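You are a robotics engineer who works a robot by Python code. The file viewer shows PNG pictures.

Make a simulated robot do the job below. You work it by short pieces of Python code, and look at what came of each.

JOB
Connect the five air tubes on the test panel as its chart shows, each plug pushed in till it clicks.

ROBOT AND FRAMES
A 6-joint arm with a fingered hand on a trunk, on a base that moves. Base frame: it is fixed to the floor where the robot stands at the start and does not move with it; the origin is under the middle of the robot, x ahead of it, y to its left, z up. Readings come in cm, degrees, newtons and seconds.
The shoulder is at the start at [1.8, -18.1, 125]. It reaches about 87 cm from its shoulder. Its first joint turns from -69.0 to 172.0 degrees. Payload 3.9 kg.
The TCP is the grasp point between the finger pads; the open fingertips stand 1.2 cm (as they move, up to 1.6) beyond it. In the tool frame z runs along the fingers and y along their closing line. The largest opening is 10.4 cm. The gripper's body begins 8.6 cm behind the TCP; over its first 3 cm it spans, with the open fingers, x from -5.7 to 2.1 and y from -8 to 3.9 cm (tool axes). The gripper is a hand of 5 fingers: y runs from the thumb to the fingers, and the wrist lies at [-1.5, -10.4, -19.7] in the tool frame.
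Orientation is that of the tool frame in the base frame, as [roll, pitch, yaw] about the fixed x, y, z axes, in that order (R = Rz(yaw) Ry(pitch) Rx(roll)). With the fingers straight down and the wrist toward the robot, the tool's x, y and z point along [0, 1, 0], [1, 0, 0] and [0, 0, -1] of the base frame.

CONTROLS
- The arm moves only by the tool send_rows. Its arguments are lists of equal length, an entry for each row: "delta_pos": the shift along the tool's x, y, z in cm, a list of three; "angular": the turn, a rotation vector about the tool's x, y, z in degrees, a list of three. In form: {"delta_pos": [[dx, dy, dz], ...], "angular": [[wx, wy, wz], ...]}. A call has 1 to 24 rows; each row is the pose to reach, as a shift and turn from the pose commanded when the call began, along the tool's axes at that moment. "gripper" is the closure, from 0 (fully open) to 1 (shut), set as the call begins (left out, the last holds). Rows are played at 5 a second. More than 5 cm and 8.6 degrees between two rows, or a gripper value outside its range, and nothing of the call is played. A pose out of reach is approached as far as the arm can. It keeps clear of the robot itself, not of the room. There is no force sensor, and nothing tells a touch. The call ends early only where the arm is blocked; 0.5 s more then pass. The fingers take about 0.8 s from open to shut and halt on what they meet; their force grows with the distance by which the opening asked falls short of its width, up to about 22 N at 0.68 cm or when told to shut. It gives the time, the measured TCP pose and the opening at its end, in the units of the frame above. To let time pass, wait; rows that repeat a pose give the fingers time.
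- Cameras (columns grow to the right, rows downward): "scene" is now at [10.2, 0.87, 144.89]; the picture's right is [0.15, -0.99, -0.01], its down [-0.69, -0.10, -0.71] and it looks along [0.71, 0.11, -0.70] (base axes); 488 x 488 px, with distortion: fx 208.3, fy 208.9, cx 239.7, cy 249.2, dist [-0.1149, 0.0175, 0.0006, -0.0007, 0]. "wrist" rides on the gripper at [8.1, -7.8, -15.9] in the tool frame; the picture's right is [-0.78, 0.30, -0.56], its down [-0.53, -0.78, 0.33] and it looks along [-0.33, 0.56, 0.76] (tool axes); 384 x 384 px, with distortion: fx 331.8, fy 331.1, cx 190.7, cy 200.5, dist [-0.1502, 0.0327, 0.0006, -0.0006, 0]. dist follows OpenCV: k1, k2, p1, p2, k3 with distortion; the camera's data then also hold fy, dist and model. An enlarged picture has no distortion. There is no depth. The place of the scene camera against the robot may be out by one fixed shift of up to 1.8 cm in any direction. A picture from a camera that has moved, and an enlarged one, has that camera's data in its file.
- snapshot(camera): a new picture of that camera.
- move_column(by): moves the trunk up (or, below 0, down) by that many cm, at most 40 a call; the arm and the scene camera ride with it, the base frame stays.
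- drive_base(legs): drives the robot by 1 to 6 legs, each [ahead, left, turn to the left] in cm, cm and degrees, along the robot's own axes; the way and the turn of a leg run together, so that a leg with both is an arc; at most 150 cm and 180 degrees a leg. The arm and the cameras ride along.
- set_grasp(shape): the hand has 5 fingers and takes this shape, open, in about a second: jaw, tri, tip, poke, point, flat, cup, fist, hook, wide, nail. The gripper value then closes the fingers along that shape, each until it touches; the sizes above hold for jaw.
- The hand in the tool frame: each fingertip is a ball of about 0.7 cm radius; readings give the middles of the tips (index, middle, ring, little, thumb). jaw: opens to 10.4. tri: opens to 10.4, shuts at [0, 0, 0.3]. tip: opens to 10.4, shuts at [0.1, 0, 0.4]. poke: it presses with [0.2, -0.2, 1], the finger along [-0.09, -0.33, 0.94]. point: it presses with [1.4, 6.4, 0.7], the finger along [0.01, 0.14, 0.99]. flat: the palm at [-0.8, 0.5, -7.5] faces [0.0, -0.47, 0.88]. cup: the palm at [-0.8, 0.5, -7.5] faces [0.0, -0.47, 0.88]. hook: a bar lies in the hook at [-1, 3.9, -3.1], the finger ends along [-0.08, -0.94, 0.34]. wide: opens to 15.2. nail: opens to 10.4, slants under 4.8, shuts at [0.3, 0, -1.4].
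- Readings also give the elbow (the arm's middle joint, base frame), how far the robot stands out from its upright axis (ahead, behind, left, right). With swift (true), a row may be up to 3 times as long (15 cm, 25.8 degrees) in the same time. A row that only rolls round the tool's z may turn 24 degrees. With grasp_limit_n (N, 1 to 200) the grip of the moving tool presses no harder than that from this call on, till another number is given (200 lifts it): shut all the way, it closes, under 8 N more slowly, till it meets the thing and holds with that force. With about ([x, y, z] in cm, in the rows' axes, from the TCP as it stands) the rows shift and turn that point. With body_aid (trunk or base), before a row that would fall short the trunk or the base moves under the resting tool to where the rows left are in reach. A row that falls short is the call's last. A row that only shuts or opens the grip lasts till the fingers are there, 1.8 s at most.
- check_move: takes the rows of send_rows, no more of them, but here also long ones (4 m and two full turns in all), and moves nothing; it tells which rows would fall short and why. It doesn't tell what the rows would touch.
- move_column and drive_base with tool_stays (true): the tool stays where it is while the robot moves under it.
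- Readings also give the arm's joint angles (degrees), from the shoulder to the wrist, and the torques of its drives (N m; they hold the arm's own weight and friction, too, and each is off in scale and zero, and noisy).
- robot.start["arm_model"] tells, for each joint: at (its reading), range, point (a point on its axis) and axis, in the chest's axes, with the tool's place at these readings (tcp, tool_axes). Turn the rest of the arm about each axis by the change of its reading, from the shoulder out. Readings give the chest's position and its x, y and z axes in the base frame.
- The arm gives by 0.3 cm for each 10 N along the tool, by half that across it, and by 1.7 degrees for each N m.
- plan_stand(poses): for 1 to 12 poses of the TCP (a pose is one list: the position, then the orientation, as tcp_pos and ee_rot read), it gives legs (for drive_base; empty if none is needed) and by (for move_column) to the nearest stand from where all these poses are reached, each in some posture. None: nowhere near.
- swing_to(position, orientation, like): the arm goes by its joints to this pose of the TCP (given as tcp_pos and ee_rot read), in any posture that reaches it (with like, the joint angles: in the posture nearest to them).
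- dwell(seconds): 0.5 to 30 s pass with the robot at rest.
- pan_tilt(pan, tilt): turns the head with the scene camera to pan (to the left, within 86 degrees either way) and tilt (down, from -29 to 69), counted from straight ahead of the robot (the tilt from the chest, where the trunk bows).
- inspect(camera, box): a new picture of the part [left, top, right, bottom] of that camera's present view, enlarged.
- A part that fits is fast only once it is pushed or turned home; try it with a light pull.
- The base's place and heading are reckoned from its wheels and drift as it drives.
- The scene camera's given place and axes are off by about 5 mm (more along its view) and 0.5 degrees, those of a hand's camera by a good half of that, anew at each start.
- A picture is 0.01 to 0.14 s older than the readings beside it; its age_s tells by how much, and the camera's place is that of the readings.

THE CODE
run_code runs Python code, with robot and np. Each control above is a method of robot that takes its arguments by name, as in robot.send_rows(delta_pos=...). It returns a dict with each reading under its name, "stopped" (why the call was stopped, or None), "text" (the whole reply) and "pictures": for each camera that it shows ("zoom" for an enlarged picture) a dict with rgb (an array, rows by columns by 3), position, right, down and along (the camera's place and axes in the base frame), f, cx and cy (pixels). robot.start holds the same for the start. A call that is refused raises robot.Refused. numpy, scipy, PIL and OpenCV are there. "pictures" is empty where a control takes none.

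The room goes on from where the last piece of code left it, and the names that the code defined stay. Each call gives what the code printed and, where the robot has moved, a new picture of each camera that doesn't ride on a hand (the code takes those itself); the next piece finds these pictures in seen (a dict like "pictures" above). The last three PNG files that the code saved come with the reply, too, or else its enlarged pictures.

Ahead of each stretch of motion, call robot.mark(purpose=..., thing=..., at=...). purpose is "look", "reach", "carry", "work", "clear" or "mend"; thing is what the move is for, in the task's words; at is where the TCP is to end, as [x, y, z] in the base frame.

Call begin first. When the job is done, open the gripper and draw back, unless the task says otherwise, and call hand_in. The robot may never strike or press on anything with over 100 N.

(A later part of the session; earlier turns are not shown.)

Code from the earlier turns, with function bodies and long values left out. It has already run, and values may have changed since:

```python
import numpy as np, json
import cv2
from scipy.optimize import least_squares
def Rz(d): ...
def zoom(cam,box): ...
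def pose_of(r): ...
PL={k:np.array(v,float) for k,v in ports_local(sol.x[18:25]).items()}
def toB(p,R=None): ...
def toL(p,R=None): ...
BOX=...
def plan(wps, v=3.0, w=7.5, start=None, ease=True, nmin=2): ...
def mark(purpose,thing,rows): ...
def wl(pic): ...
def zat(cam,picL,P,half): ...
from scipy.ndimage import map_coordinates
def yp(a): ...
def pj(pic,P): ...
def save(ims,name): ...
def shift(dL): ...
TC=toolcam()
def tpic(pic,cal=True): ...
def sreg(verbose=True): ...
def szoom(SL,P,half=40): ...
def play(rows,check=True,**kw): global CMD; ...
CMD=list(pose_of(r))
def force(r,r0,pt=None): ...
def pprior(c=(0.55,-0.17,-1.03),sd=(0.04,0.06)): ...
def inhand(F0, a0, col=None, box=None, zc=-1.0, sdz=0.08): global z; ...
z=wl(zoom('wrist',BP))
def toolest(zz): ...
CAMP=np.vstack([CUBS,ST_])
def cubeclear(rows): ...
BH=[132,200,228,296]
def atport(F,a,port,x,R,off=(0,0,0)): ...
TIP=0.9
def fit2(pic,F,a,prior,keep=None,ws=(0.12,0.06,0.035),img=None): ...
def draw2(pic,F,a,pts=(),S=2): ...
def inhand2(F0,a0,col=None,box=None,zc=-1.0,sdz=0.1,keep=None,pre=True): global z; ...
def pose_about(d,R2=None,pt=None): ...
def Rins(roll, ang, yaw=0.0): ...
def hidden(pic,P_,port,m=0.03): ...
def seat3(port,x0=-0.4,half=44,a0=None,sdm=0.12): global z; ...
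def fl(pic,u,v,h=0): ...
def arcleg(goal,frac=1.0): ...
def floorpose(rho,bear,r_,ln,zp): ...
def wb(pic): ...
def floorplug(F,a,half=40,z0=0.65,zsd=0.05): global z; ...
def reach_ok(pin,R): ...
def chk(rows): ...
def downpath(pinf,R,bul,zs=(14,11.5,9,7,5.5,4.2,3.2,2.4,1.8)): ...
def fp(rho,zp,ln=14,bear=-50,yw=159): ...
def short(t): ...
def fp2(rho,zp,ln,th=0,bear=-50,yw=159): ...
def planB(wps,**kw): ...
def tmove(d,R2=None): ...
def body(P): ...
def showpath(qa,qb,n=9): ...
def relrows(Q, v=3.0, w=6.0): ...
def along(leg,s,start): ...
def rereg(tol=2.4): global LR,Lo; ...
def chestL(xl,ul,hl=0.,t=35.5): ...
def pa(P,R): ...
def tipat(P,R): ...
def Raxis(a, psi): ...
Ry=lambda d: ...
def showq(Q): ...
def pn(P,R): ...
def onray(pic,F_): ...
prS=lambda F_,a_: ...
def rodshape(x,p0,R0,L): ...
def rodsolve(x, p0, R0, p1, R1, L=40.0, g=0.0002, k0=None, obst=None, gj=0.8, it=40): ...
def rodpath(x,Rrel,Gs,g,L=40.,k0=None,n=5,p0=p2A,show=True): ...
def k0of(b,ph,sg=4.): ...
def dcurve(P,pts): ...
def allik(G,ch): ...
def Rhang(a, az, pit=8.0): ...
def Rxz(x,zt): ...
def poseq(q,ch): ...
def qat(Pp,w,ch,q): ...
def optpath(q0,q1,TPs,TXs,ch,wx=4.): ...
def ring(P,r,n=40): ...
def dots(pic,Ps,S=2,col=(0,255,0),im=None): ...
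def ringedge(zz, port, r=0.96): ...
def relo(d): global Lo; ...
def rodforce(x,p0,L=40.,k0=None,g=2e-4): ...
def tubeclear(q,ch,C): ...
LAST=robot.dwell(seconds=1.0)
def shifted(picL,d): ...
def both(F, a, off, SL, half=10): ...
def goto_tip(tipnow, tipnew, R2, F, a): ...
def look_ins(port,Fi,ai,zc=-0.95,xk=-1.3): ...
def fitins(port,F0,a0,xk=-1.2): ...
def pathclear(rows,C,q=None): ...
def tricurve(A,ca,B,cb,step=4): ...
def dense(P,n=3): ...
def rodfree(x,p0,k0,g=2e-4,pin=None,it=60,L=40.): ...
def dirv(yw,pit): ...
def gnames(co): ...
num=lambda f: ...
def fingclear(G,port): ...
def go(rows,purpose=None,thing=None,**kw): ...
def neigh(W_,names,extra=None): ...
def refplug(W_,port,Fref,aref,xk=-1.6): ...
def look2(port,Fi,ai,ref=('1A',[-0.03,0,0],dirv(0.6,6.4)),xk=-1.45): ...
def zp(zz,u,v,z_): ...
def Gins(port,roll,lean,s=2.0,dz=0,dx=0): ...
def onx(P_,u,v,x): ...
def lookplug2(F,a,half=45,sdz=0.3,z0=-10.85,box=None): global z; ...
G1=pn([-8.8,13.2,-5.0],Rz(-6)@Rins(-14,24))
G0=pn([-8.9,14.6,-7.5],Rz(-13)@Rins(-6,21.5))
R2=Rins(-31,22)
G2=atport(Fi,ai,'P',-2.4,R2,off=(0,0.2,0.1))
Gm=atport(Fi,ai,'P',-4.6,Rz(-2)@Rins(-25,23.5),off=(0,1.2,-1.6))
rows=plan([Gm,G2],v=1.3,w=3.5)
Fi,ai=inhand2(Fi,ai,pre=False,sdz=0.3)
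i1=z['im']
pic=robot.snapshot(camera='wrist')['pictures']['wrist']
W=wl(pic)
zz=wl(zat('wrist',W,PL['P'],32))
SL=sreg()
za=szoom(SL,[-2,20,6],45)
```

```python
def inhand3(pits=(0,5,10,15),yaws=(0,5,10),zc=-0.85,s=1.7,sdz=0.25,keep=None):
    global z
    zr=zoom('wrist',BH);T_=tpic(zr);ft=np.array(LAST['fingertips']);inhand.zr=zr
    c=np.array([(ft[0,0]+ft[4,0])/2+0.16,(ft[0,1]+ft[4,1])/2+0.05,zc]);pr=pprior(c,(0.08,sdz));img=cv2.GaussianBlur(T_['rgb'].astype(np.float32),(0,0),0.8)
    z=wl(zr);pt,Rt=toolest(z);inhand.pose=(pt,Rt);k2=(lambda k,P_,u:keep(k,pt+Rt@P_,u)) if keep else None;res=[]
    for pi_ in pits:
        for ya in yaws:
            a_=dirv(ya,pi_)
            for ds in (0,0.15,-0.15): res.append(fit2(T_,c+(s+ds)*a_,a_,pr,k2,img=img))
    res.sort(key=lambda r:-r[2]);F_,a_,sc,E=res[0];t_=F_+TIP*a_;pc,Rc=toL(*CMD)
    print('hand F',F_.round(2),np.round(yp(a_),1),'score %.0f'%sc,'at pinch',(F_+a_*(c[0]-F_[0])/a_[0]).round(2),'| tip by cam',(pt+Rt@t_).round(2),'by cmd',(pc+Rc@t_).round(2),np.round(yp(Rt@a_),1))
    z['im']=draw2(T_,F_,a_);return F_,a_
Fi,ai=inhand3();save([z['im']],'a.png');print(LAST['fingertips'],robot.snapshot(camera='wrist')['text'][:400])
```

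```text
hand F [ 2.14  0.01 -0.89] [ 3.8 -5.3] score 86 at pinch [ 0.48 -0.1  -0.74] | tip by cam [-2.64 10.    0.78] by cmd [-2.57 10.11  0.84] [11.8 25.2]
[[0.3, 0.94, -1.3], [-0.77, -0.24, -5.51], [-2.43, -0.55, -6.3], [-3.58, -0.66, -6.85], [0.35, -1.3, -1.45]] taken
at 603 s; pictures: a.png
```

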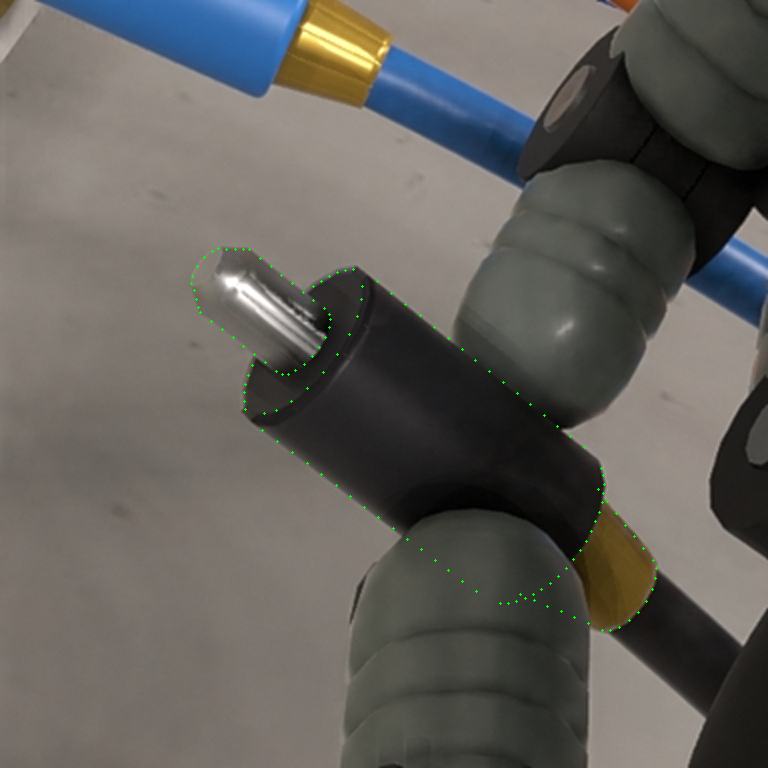

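```python
def ringfit(zz,port,r=0.96,x0=None,sel=None):
    im=cv2.GaussianBlur(zz['rgb'].astype(np.float32),(0,0),0.7);y=(im[...,0]-im[...,2])/(im[...,0]+im[...,2]+20);o=np.zeros(3) if x0 is None else np.array(x0,float)
    for w in (14,6,4):
        Pc=ring(PL[port]+o,r,72);U=pj(zz,Pc);t=np.roll(U,-1,0)-np.roll(U,1,0);n=np.c_[t[:,1],-t[:,0]];n/=np.linalg.norm(n,axis=1)[:,None];n*=np.sign(((U-U.mean(0))*n).sum(1))[:,None];E=[]
        for j in range(72):
            if sel and not sel(Pc[j]-PL[port]-o,U[j]): continue
            ss=np.arange(-w,w+.01,.25);pts=U[j]+np.outer(ss,n[j])
            if pts.min()<1 or pts.max()>im.shape[0]-2: continue
            pr=map_coordinates(y,[pts[:,1],pts[:,0]],order=1);hi=pr.max();lo=np.median(pr[-5:])
            if hi-lo<0.15 or abs(lo)>0.12: continue
            k=np.where(pr>(hi+lo)/2)[0][-1]
            if k>=len(pr)-1: continue
            E.append((j,U[j]+n[j]*(ss[k]+.25*(pr[k]-(hi+lo)/2)/(pr[k]-pr[k+1])),n[j]))
        J=[e[0] for e in E];M=np.array([e[1] for e in E]);N=np.array([e[2] for e in E])
        f=lambda x:np.r_[((pj(zz,ring(PL[port]+x[:3],r,72)[J])-M)*N).sum(1)+x[3],x[:3]/2,x[3]/1.0]
        s=least_squares(f,np.r_[o,0],loss='soft_l1',f_scale=0.7);o=s.x[:3]
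    v=PL[port]-zz['position'];v/=np.linalg.norm(v);sd=np.sqrt(np.diag(np.linalg.inv(s.jac.T@s.jac)))
    print(port,'ring offset',o.round(3),'along view %.2f'%(o@v),'blur %.2f'%s.x[3],'n',len(E),'rms %.2f'%np.sqrt(np.mean(s.fun**2)),'sd',sd.round(2));return o
pic=robot.snapshot(camera='wrist')['pictures']['wrist'];W=wl(pic)
zz=wl(zat('wrist',W,PL['P'],22));oP=ringfit(zz,'P')
zb=wl(zoom('wrist',[0,50,230,280]))
cs={'TLF':[0,12.096,6.24],'BLF':[0,12.096,-2.112],'TRF':[0,-12.096,6.24],'TLB':[4.992,12.096,6.24],'BLB':[4.992,12.096,-2.112],'TRB':[4.992,-12.096,6.24]}
ims=[]
for k,c_ in cs.items():
    q=wl(zat('wrist',W,np.array(c_),16));im=cv2.resize(q['rgb'],(320,320));sc=320/q['rgb'].shape[0]
    for o_,col in ((np.zeros(3),(0,255,0)),(oP,(255,0,0))): cv2.circle(im,tuple(int(round(x)) for x in (pj(q,np.array(c_)+o_)[0]+.5)*sc-.5),2,col,-1)
    ims.append(im)
save(ims,'b.png')
Fi,ai=inhand3(pits=(-15,-10,-5),yaws=(0,5));save([z['im'],dots(zz,ring(PL['P']+oP,0.96))],'a.png')
```

```text
P ring offset [ 0.043 -0.068  0.014] along view 0.05 blur -0.13 n 72 rms 0.12 sd [0.01 0.05 0.04 0.21]
hand F [ 2.14  0.01 -0.89] [ 3.8 -5.3] score 87 at pinch [ 0.48 -0.1  -0.74] | tip by cam [-2.64 10.    0.78] by cmd [-2.57 10.11  0.84] [11.8 25.2]
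at 603 s; pictures: b.png, a.png
```

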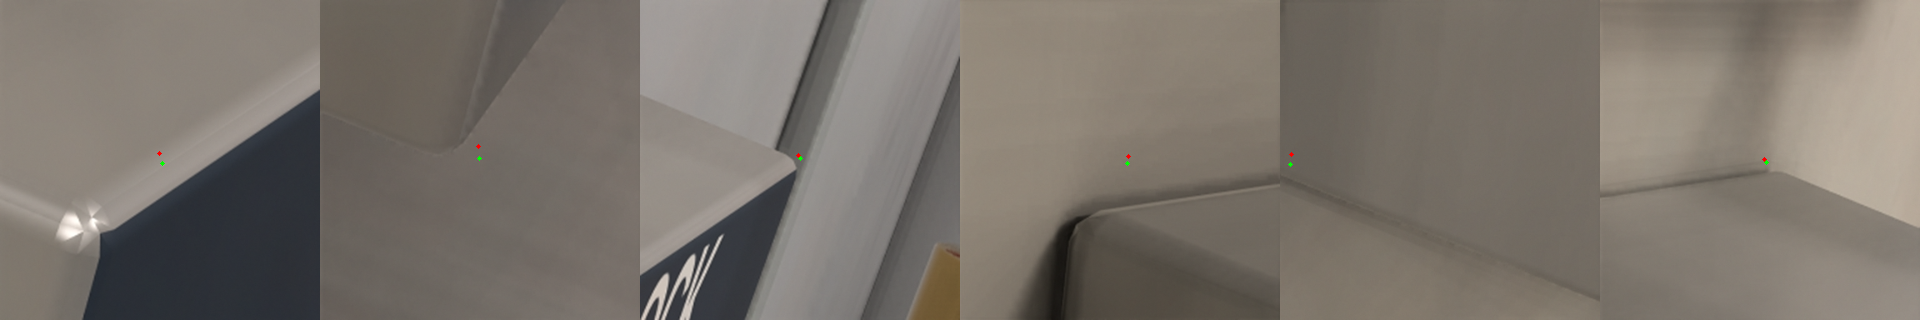

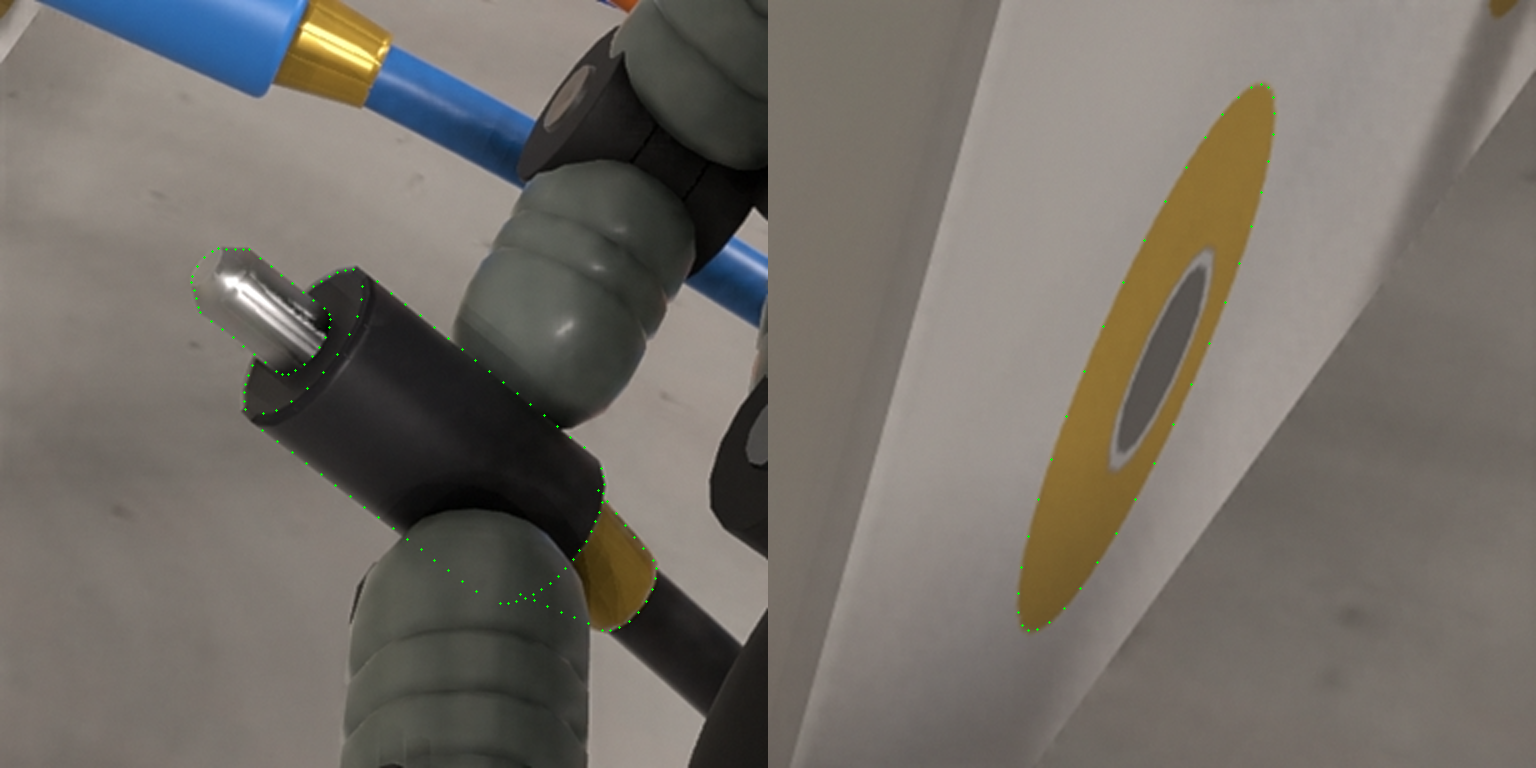

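```python
def nearer(F,a,d):
    v=F-TC[0];v/=np.linalg.norm(v);return F-d*v,a
Fc,ac=nearer(Fi,ai,0.15)
for x in (-0.3,0.2):
    print('tip x',x)
    for roll in (-24,-26,-28,-29,-30,-31,-32):
        print('  %4d '%roll,' '.join('%5.1f %-5s'%cubeclear([toB(*atport(Fc,ac,'P',x,Rins(roll,l)))]) for l in (18,20,22,24)))
pt,Rt=inhand.pose;tipnow=pt+Rt@(Fc+TIP*ac)-oP;print(tipnow)
```

```text
tip x -0.3
   -24   -0.5 nest   -0.4 nest   -0.2 nest    0.2 nest 
   -26   -0.1 nest    0.1 nest    0.2 nest    0.4 nest 
   -28    0.3 nest    0.5 nest    0.7 nest    0.9 nest 
   -29    0.4 knob    0.8 nest    1.0 nest    1.3 nest 
   -30    0.3 knob    0.8 knob    1.3 knob    1.6 nest 
   -31    0.2 knob    0.6 knob    1.2 knob    1.7 knob 
   -32    0.0 knob    0.5 knob    1.1 knob    1.6 knob 
tip x 0.2
   -24   -0.5 nest   -0.4 nest   -0.3 nest   -0.2 nest 
   -26   -0.2 nest   -0.1 nest    0.1 nest    0.3 nest 
   -28    0.2 nest    0.3 nest    0.5 nest    0.8 nest 
   -29    0.4 knob    0.5 knob    0.9 nest    1.1 nest 
   -30    0.1 knob    0.3 knob    0.9 knob    1.4 nest 
   -31   -0.0 knob    0.2 knob    0.7 knob    1.3 knob 
   -32   -0.2 knob    0.1 knob    0.6 knob    1.2 knob 
[-2.684 10.19   0.847]
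at 603 s; pictures: none, as the robot has not moved
```

```python
R2=Rins(-30,22.5);G=goto_tip(tipnow,PL['P']+[-0.45,0.03,0.07],R2,Fc,ac)
rows=plan([G],v=0.9,w=3);print(cubeclear(rows));mark('carry','black air tube plug to VALVE P',rows);play(rows,check=False);T0q=LAST['joint torques'];print(LAST['fingertips'])
Fi,ai=inhand3(pits=(-12,-6),yaws=(4,));i1=z['im']
W=wl(robot.snapshot(camera='wrist')['pictures']['wrist']);zz=wl(zat('wrist',W,PL['P']+[-0.5,0,0],26));oP=ringfit(zz,'P',x0=oP)
Fc,ac=nearer(Fi,ai,0.15);pt,Rt=inhand.pose;tipnow=pt+Rt@(Fc+TIP*ac)-oP;print('tip rel',(tipnow-PL['P']).round(2))
save([i1,dots(zz,ring(PL['P']+oP,0.96))],'a.png')
```

```text
(1.307962677611684, 'nest')
t 605.0 pinch [-3.07  9.1  -0.61] err [-0.1  -0.14  0.01] [-0.1  0.2 -0.1] gap 0.73 q [ 41.  15.  51. -56. -64.  99.] stopped None
[[0.4, 0.95, -1.28], [-0.77, -0.24, -5.51], [-2.43, -0.55, -6.3], [-3.58, -0.66, -6.85], [0.29, -1.3, -1.56]]
hand F [ 2.19 -0.04 -0.99] [ 1.  -6.1] score 83 at pinch [ 0.5  -0.07 -0.81] | tip by cam [-0.47  9.51  0.22] by cmd [-0.33  9.69  0.12] [14.4 24.8]
P ring offset [ 0.014 -0.036  0.062] along view -0.01 blur -0.30 n 56 rms 0.34 sd [0.01 0.16 0.1  0.23]
tip rel [-0.48  0.07  0.24]
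at 605 s; pictures: scene, a.png
```

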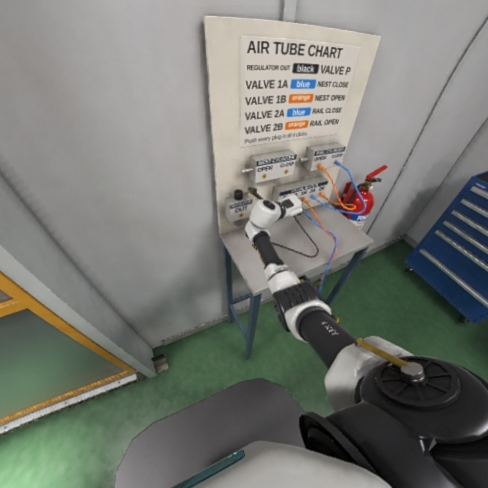

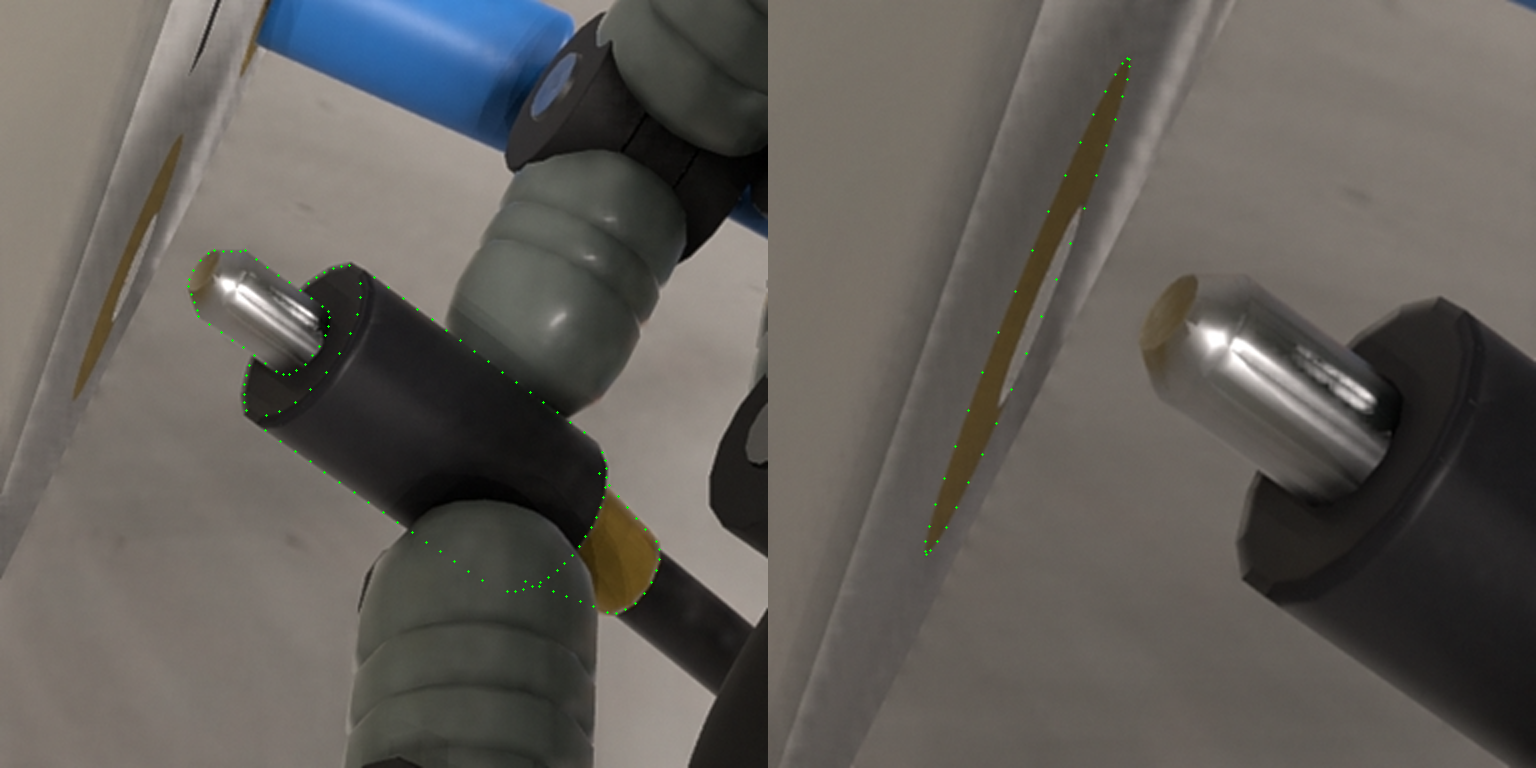

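```python
rows=[shift([0.2,-0.03,-0.13]),shift([0.45,-0.03,-0.16]),shift([0.68,-0.02,-0.14]),shift([0.68,-0.02,-0.14])];mark('work','black air tube plug into VALVE P',rows);play(rows,check=False)
print(LAST['fingertips'],force(LAST,T0q))
Fi,ai=inhand3(pits=(-12,-6),yaws=(2,),keep=lambda k,P_,u:P_[0]<-0.15);i1=z['im']
W=wl(robot.snapshot(camera='wrist')['pictures']['wrist']);zz=wl(zat('wrist',W,PL['P']+[-0.5,0,0],26));oP=ringfit(zz,'P',x0=oP)
Fc,ac=nearer(Fi,ai,0.15);pt,Rt=inhand.pose;tipnow=pt+Rt@(Fc+TIP*ac)-oP;print('tip rel',(tipnow-PL['P']).round(2))
save([i1,dots(zz,ring(PL['P']+oP,0.96))],'a.png')
```

```text
t 606.2 pinch [-2.37  9.1  -0.77] err [-0.07 -0.12 -0.01] [-0.1  0.2 -0.1] gap 0.73 q [ 43.  15.  48. -57. -64. 100.] stopped None
[[0.31, 1.05, -1.26], [-0.77, -0.24, -5.51], [-2.43, -0.55, -6.3], [-3.66, -0.63, -6.83], [0.14, -1.24, -1.63]] (array([2.1, 1.3, 1.1]), array([ 0.5, -0.2, -0.5, -0.1, -0. , -0. ]))
hand F [ 2.07 -0.09 -1.02] [-0.7 -7.9] score 77 at pinch [ 0.38 -0.07 -0.79] | tip by cam [-0.03  9.53 -0.1 ] by cmd [ 0.22  9.74 -0.05] [16.8 25.3]
P ring offset [-0.103  0.376  0.204] along view -0.43 blur 0.02 n 44 rms 0.29 sd [0.04 1.28 0.88 0.41]
tip rel [ 0.08 -0.32 -0.22]
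at 606 s; pictures: scene, a.png
```

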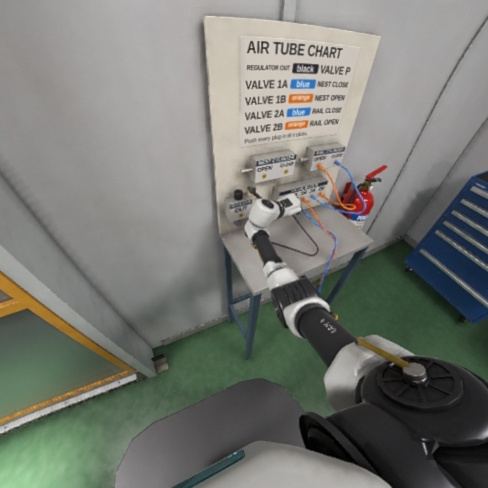

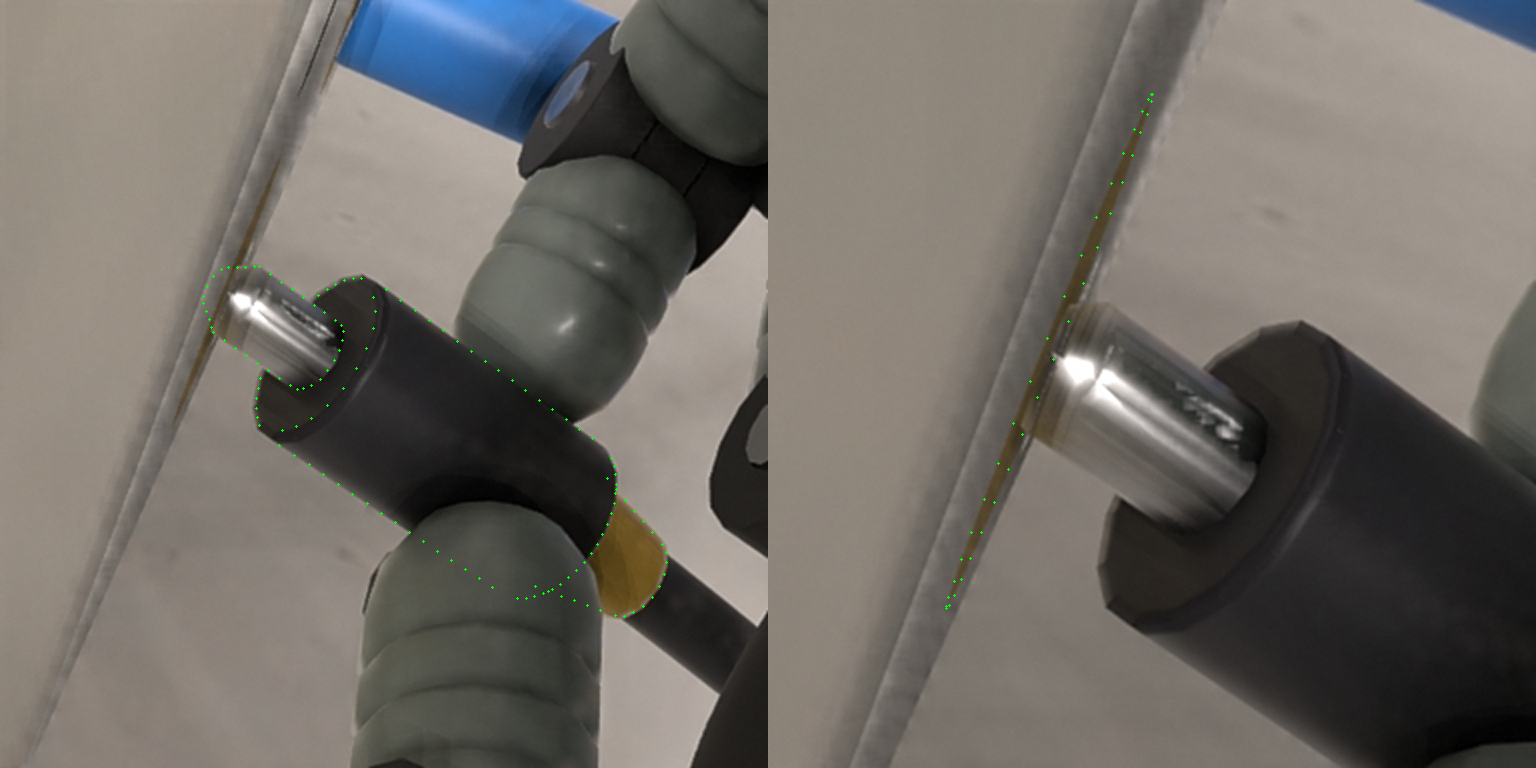

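```python
rows=[shift([-0.03,0.10,0.17]),shift([-0.06,0.20,0.34]),shift([-0.08,0.30,0.50]),shift([-0.08,0.30,0.50])];print(cubeclear(rows));play(rows,check=False,grasp_limit_n=9)
def lookP(pits,yaws=(0,),port='P',xk=-0.15):
    global Fi,ai
    print(LAST['fingertips'][0],LAST['fingertips'][4],'force',force(LAST,T0q)[0])
    Fi,ai=inhand3(pits=pits,yaws=yaws,keep=lambda k,P_,u:P_[0]<xk);i1=z['im'];Fc,ac=nearer(Fi,ai,0.15);pt,Rt=inhand.pose;a_=Rt@ac;F_=pt+Rt@Fc-PL[port]
    print('F',F_.round(2),'tip',(F_+TIP*a_).round(2),'pinch',(F_-1.7*a_).round(2))
    W=wl(robot.snapshot(camera='wrist')['pictures']['wrist']);zz=wl(zat('wrist',W,PL[port]+[-0.5,0,0],26));save([i1,zz['rgb']],'a.png')
lookP((0,5,10))
```

```text
(0.9070762641915076, 'nest')
t 607.2 pinch [-2.47  9.16 -0.4 ] err [-0.1  -0.36 -0.13] [-0.1  0.2 -0.2] gap 0.5 q [ 43.  14.  49. -56. -64.  99.] stopped None
[0.32, 0.95, -1.31] [0.21, -1.31, -1.57] force [2.  2.9 1.4]
hand F [ 1.99 -0.11 -0.61] [-0.8  2. ] score 80 at pinch [ 0.43 -0.09 -0.66] | tip by cam [-0.01  9.44 -0.09] by cmd [ 0.29  9.78 -0.04] [11.1 17. ]
F [-0.86 -0.2  -0.27] tip [-0.01 -0.04 -0.  ] pinch [-2.45 -0.52 -0.77]
at 607 s; pictures: scene, a.png
```

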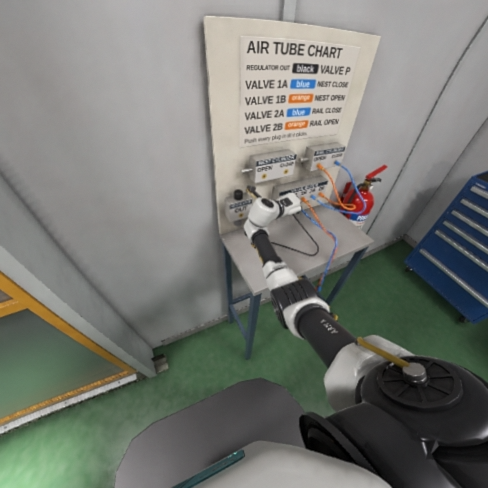

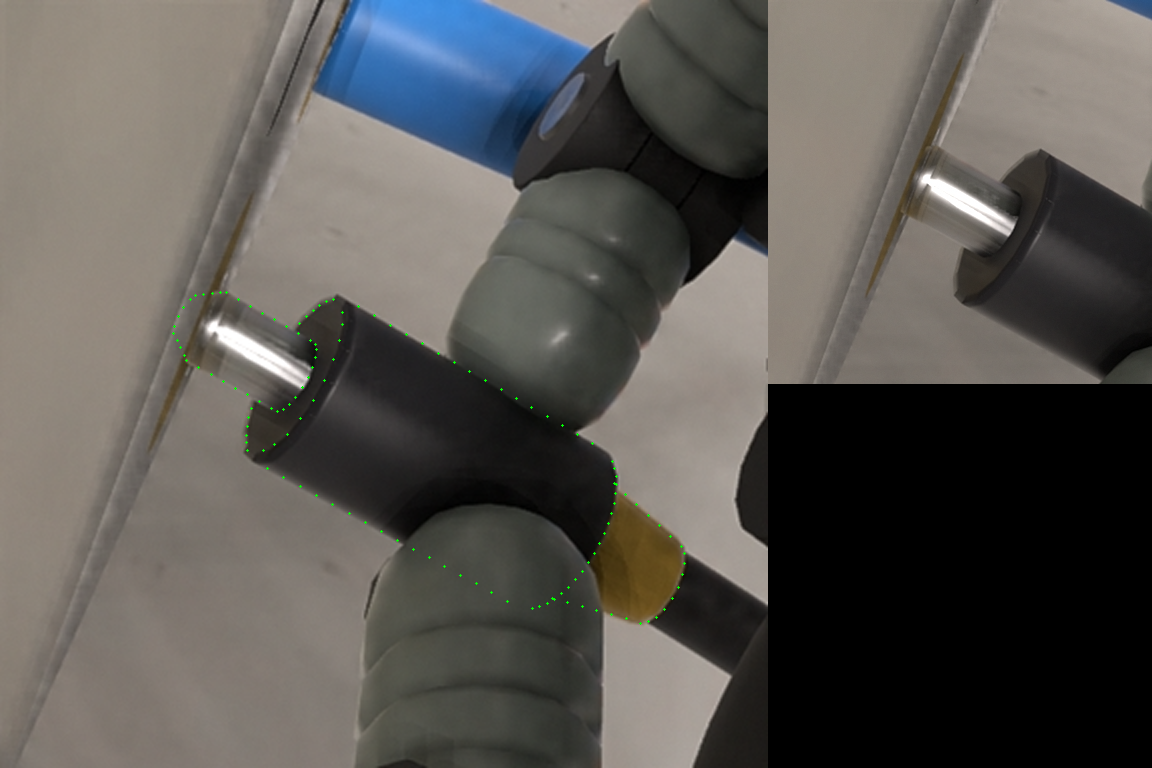

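```python
rows=[shift([0.0,0.10,0.16]),shift([0.02,0.20,0.32]),shift([0.04,0.30,0.48]),shift([0.04,0.30,0.48])];print(cubeclear(rows));play(rows,check=False)
lookP((8,13,18))
```

```text
(0.869751754643222, 'nest')
t 608.1 pinch [-2.54  9.74  0.24] err [-0.2  -0.07  0.02] [-0.1  0.2 -0.1] gap 0.48 q [ 43.  14.  50. -56. -65.  98.] stopped None
[0.29, 0.92, -1.22] [0.21, -1.31, -1.57] force [2.7 1.1 1.2]
hand F [ 1.81 -0.08 -0.18] [-0.7 13.2] score 77 at pinch [ 0.41 -0.06 -0.51] | tip by cam [ 0.26  9.57 -0.1 ] by cmd [ 0.36  9.74 -0.09] [5.2 7.5]
F [-0.63  0.01 -0.13] tip [ 0.26  0.09 -0.01] pinch [-2.31 -0.14 -0.35]
at 608 s; pictures: scene, a.png
```

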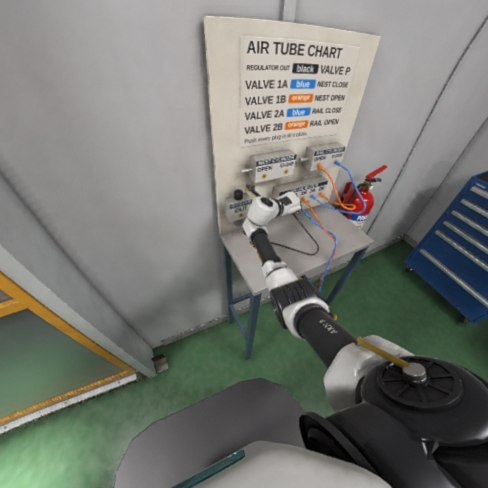

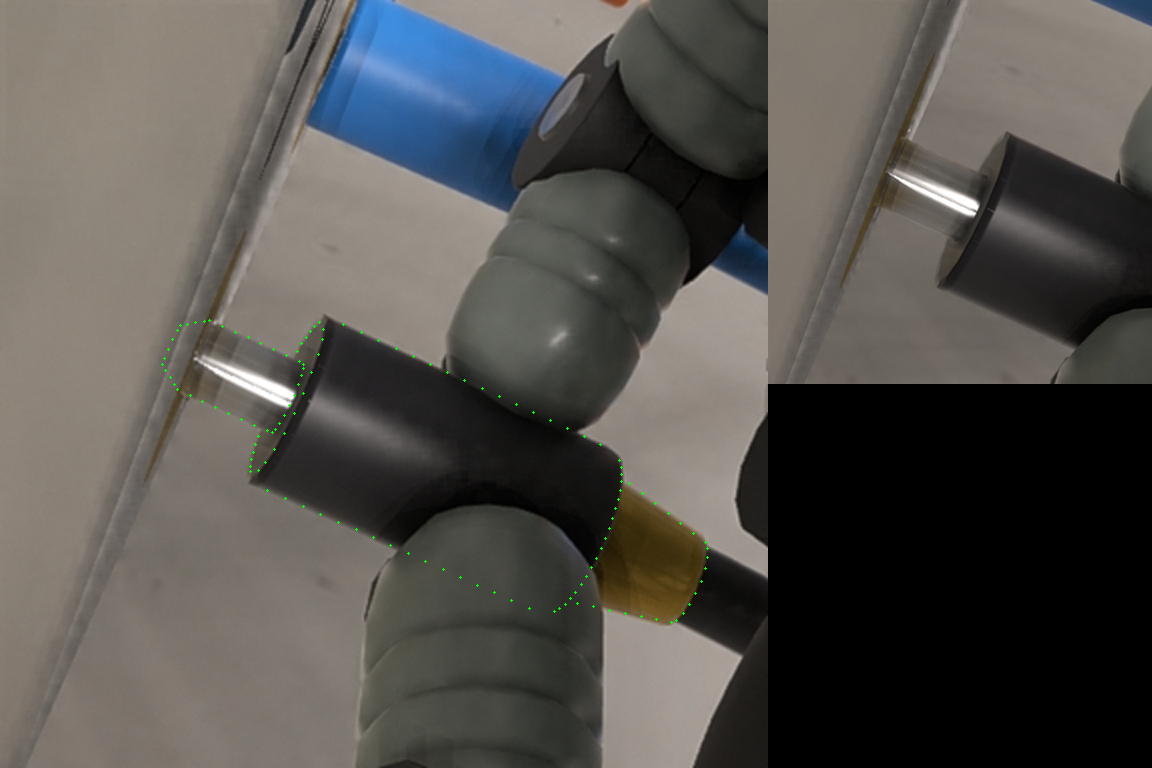

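```python
rows=[shift([0.12,0.01,0.03]),shift([0.24,0.02,0.05]),shift([0.35,0.03,0.07]),shift([0.35,0.03,0.07])];print(cubeclear(rows));play(rows,check=False)
lookP((8,13,18))
```

```text
(0.8867035983304492, 'knob')
t 609.0 pinch [-2.28  9.54  0.28] err [-0.3  -0.3  -0.01] [-0.1  0.2 -0.2] gap 0.48 q [ 43.  14.  49. -57. -65.  99.] stopped None
[0.29, 0.92, -1.22] [0.13, -1.29, -1.5] force [7.  0.8 0.9]
hand F [ 1.62 -0.01  0.02] [ 1.1 19.7] score 60 at pinch [ 0.37 -0.04 -0.43] | tip by cam [ 0.24  9.34 -0.23] by cmd [ 0.64  9.5  -0.29] [0.3 2.7]
F [-0.66 -0.14 -0.19] tip [ 0.24 -0.14 -0.15] pinch [-2.36 -0.15 -0.27]
at 609 s; pictures: scene, a.png
```

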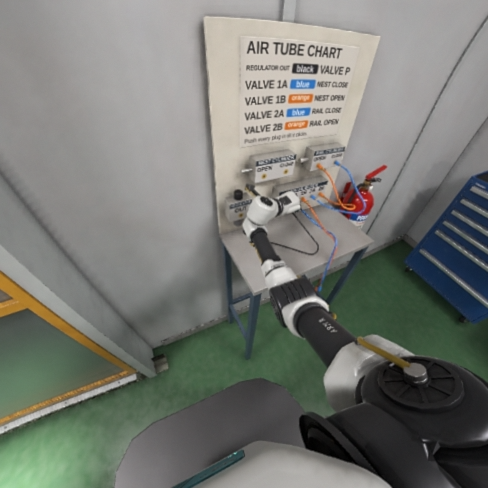

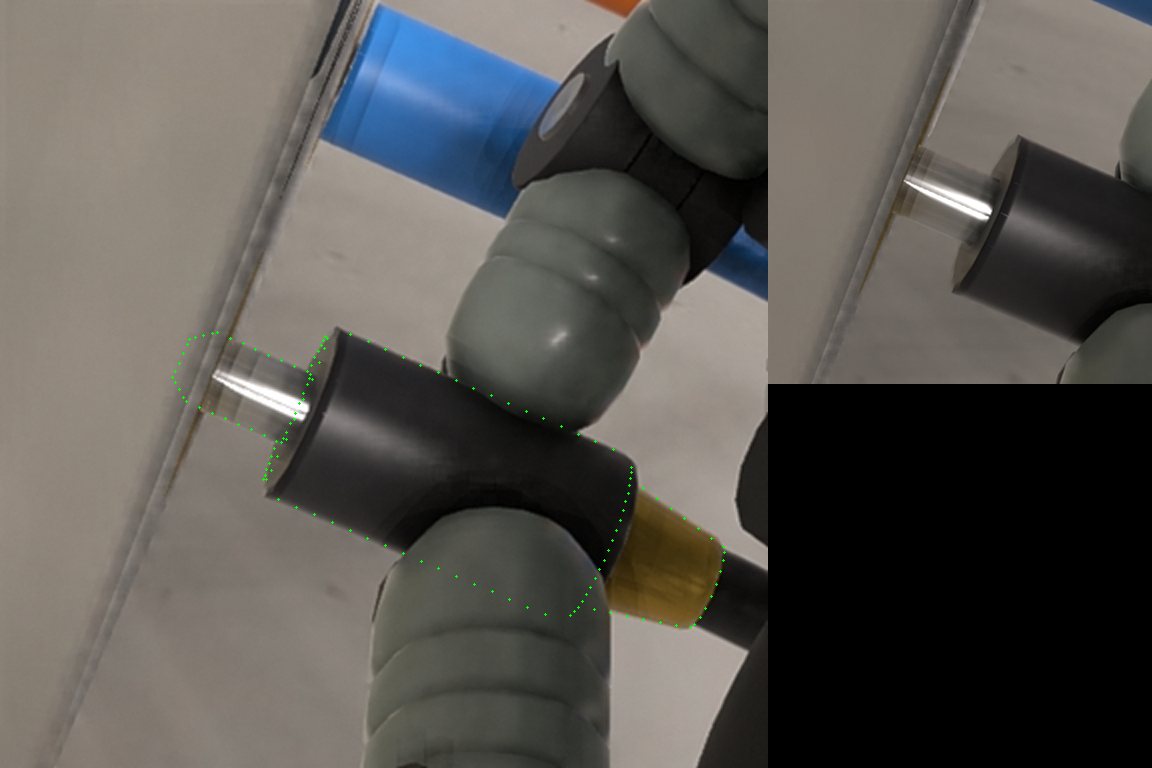

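```python
SL=sreg();p,R=toL(*pose_of(LAST));za=szoom(SL,[0,25,10],22)
def boxpts(b):
    lo,hi=BOX[b];P_=[]
    for i in range(3):
        for s1 in (0,1):
            for s2 in (0,1):
                for t in np.linspace(0,1,12):
                    q=np.zeros(3);j,k=[m for m in range(3) if m!=i];q[i]=lo[i]+t*(hi[i]-lo[i]);q[j]=(lo,hi)[s1][j];q[k]=(lo,hi)[s2][k];P_.append(q)
    return np.array(P_)
im=dots(za,np.r_[p+CAMP@R.T,boxpts('nest'),boxpts('knob'),boxpts('reg')])
save([im,cv2.resize(za['rgb'],None,fx=2,fy=2,interpolation=cv2.INTER_CUBIC)],'a.png')
PS_=np.array([0.37,-0.15,-0.6])
for roll in (-29,-30,-31):
    print(roll,[ '%.1f %s'%cubeclear([toB(*pose_about([dx,0.24,0.17],Rins(roll,l),PS_))]) for l in (18,19,20,22.5) for dx in (-0.15,0.25)])
```

```text
scene reg ['NC', 'NO', 'REG'] [-0.05 -0.    0.14] [0.2  0.04 0.21] rms 0.67
-29 ['0.7 nest', '0.7 nest', '0.7 nest', '0.7 nest', '0.8 nest', '0.7 nest', '0.9 nest', '0.8 nest']
-30 ['0.5 knob', '0.5 knob', '0.6 knob', '0.6 knob', '0.6 knob', '0.6 knob', '1.0 knob', '0.8 knob']
-31 ['0.2 knob', '0.2 knob', '0.2 knob', '0.2 knob', '0.3 knob', '0.3 knob', '0.8 knob', '0.5 knob']
at 609 s; pictures: a.png
```

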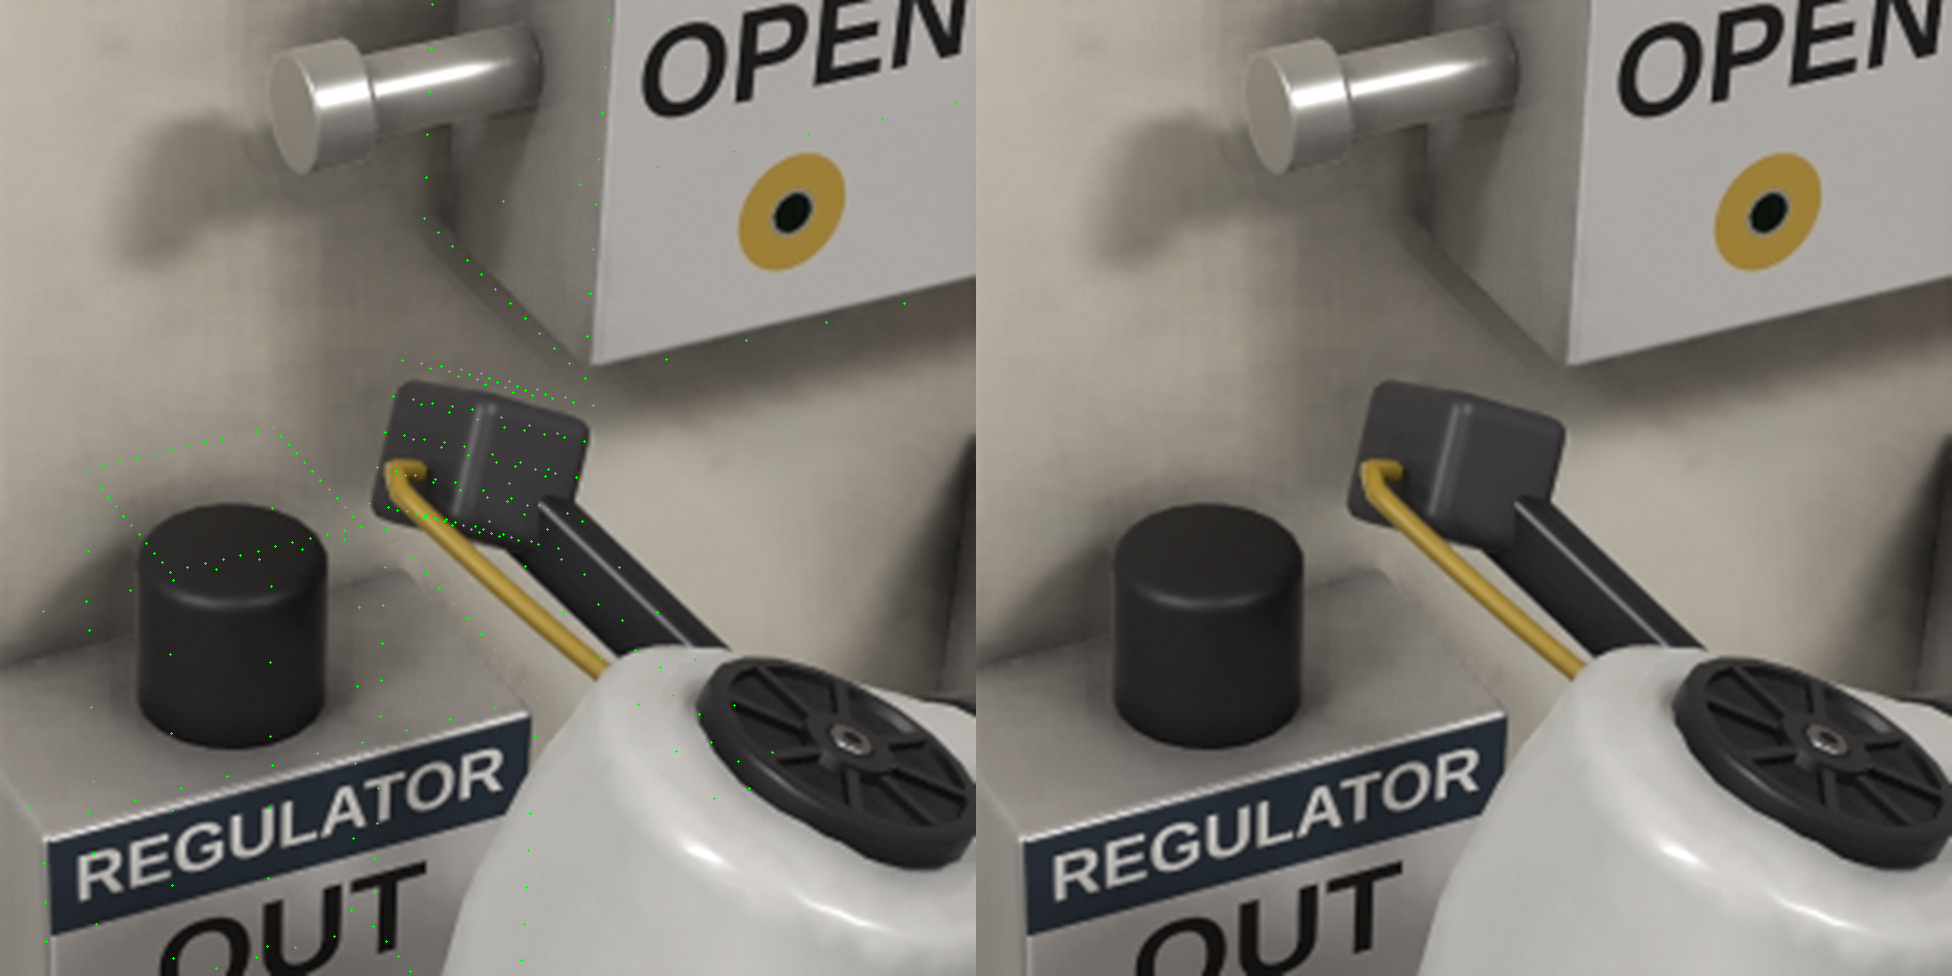

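```python
G1=pose_about([-0.15,0.08,0.05],Rins(-30,21,0.5),PS_);G2=pose_about([-0.2,0.18,0.11],Rins(-30,19,1.3),PS_);G3=pose_about([-0.15,0.27,0.17],Rins(-30,17,2),PS_)
rows=[toB(*G) for G in (G1,G2,G3,G3)];print(cubeclear(rows));play(rows,check=False)
lookP((8,13,18))
```

```text
(0.6235361282348573, 'knob')
t 610.1 pinch [-2.24  9.9   0.49] err [-0.16 -0.23  0.01] [-0.1  0.1  0.2] gap 0.47 q [ 48.  13.  43. -59. -69.  98.] stopped None
[0.29, 0.92, -1.22] [0.28, -1.22, -1.53] force [2.1 3.9 1.6]
hand F [ 1.9  -0.2  -0.45] [-2.  14.4] score 34 at pinch [ 0.45 -0.15 -0.82] | tip by cam [0.28 9.88 0.12] by cmd [ 0.6  10.1   0.14] [1.4 2.2]
F [-0.61  0.38  0.18] tip [0.29 0.4  0.21] pinch [-2.31  0.34  0.11]
at 610 s; pictures: scene, a.png
```

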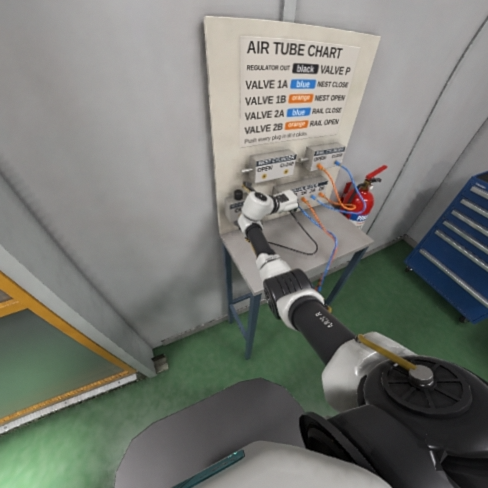

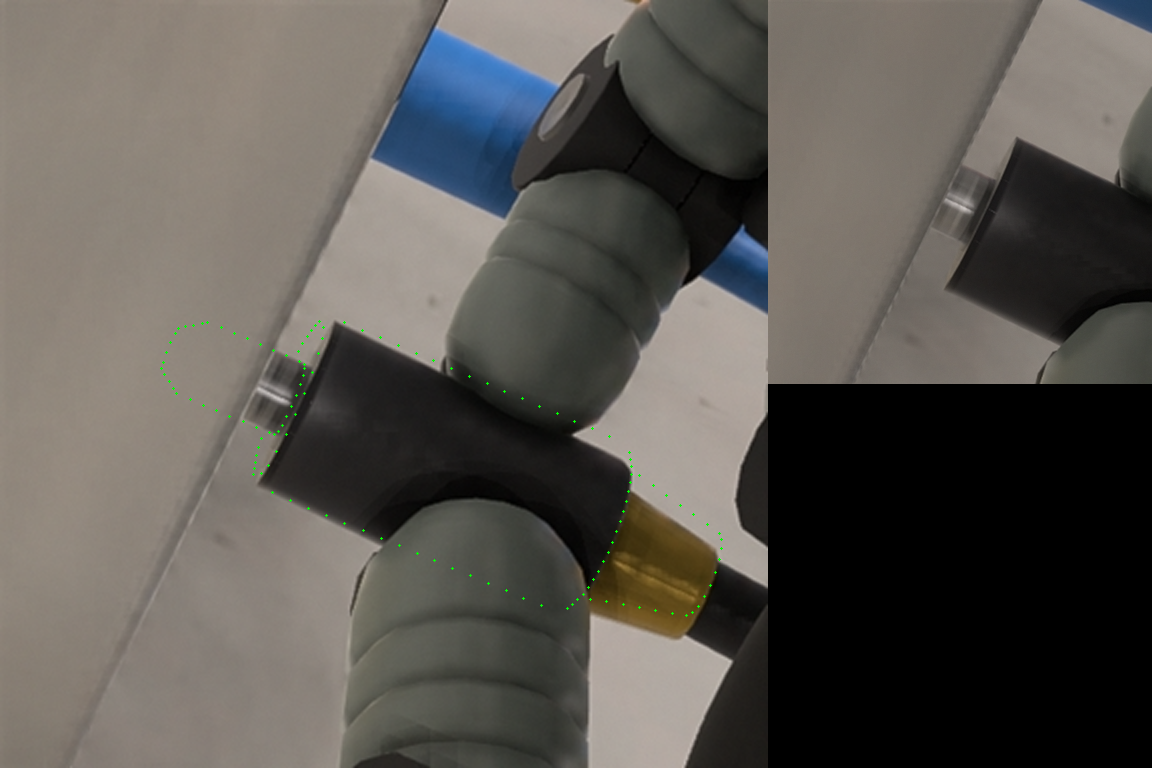

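```python
def lookQ(F0s,pits,yaws=(0,),port='P',xk=-0.5,sd=0.3):
    global Fi,ai
    zr=zoom('wrist',BH);T_=tpic(zr);zw=wl(zr);pt,Rt=toolest(zw);inhand.zr=zr;inhand.pose=(pt,Rt);img=cv2.GaussianBlur(T_['rgb'].astype(np.float32),(0,0),0.8);res=[]
    keep=lambda k,P_,u:((pt+Rt@P_)[0]<xk)
    def pr(F,a):
        t_=pt+Rt@(F+0.7*a)-PL[port];return np.r_[t_[1:]/sd]
    for F0 in F0s:
        for pi_ in pits:
            for ya in yaws:
                for d in ([0,0,0],[0.12,0,0],[-0.12,0,0],[0,0.12,0],[0,-0.12,0]): res.append(fit2(T_,np.array(F0)+d,dirv(ya,pi_),pr,keep,img=img))
    res.sort(key=lambda r:-r[2]);Fi,ai,sc,E=res[0];a_=Rt@ai;F_=pt+Rt@Fi-PL[port];x=Fi+ai*(0.4-Fi[0])/ai[0]
    print('tool F',Fi.round(2),np.round(yp(ai),1),'score %.0f'%sc,'at pinch',x.round(2),'| local F',F_.round(2),np.round(yp(a_),1),'force',force(LAST,T0q)[0],LAST['fingertips'][0],LAST['fingertips'][4],'gap',LAST['finger_gap'])
    lookQ.im=draw2(T_,Fi,ai);save([lookQ.im],'a.png');lookQ.F=F_;lookQ.a=a_
lookQ([[1.75,-0.1,-0.25]],(10,15),(0,3))
```

```text
tool F [1.59 0.05 0.07] [ 3.7 20. ] score 70 at pinch [ 0.4  -0.02 -0.36] | local F [-0.78 -0.26 -0.29] [-6.1  0. ] force [2.1 3.9 1.6] [0.29, 0.92, -1.22] [0.28, -1.22, -1.53] gap 0.47
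at 610 s; pictures: a.png
```

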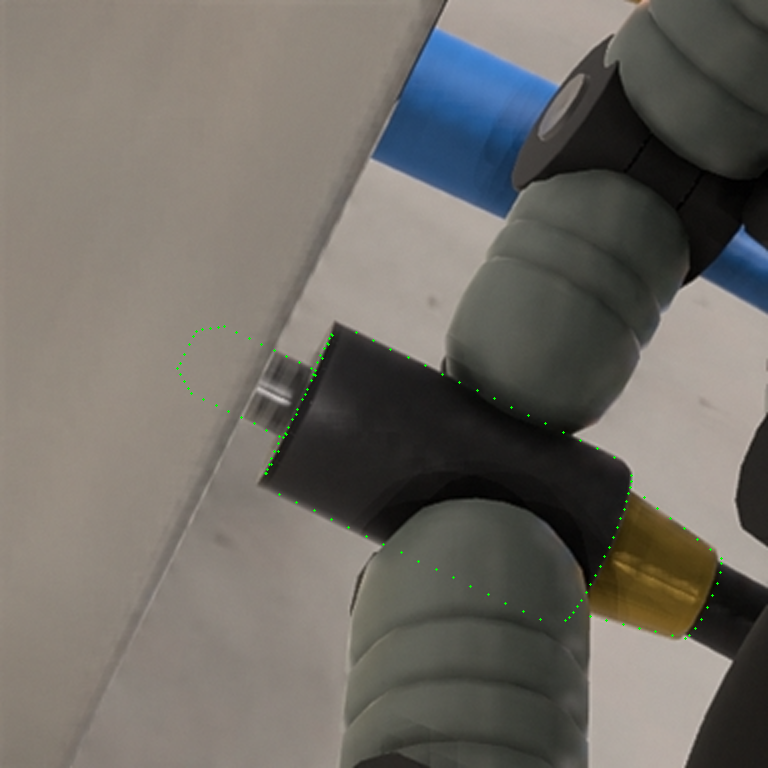

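```python
rows=[shift([0.13,0,0]),shift([0.27,0,0]),shift([0.40,0,0]),shift([0.40,0,0])];print(cubeclear(rows));play(rows,check=False,grasp_limit_n=10)
lookQ([[1.6,0,-0.1]],(13,18),(0,3))
W=wl(robot.snapshot(camera='wrist')['pictures']['wrist']);zz=wl(zat('wrist',W,PL['P']+[-0.8,0,0],20));save([lookQ.im,zz['rgb']],'a.png');print(W['position'])
```

```text
(0.6290846814429876, 'knob')
t 611.1 pinch [-2.11  9.96  0.48] err [-0.42 -0.18  0.  ] [-0.2  0.2  0.2] gap 0.51 q [ 49.  13.  42. -59. -69.  99.] stopped None
tool F [1.42 0.03 0.06] [ 2.  21.3] score 69 at pinch [ 0.4  -0.   -0.34] | local F [-0.76 -0.33 -0.32] [-5.5 -1.9] force [6.5 3.7 1.6] [0.38, 0.84, -1.31] [0.28, -1.22, -1.53] gap 0.51
[ 1.606 24.683 10.947]
at 611 s; pictures: scene, a.png
```

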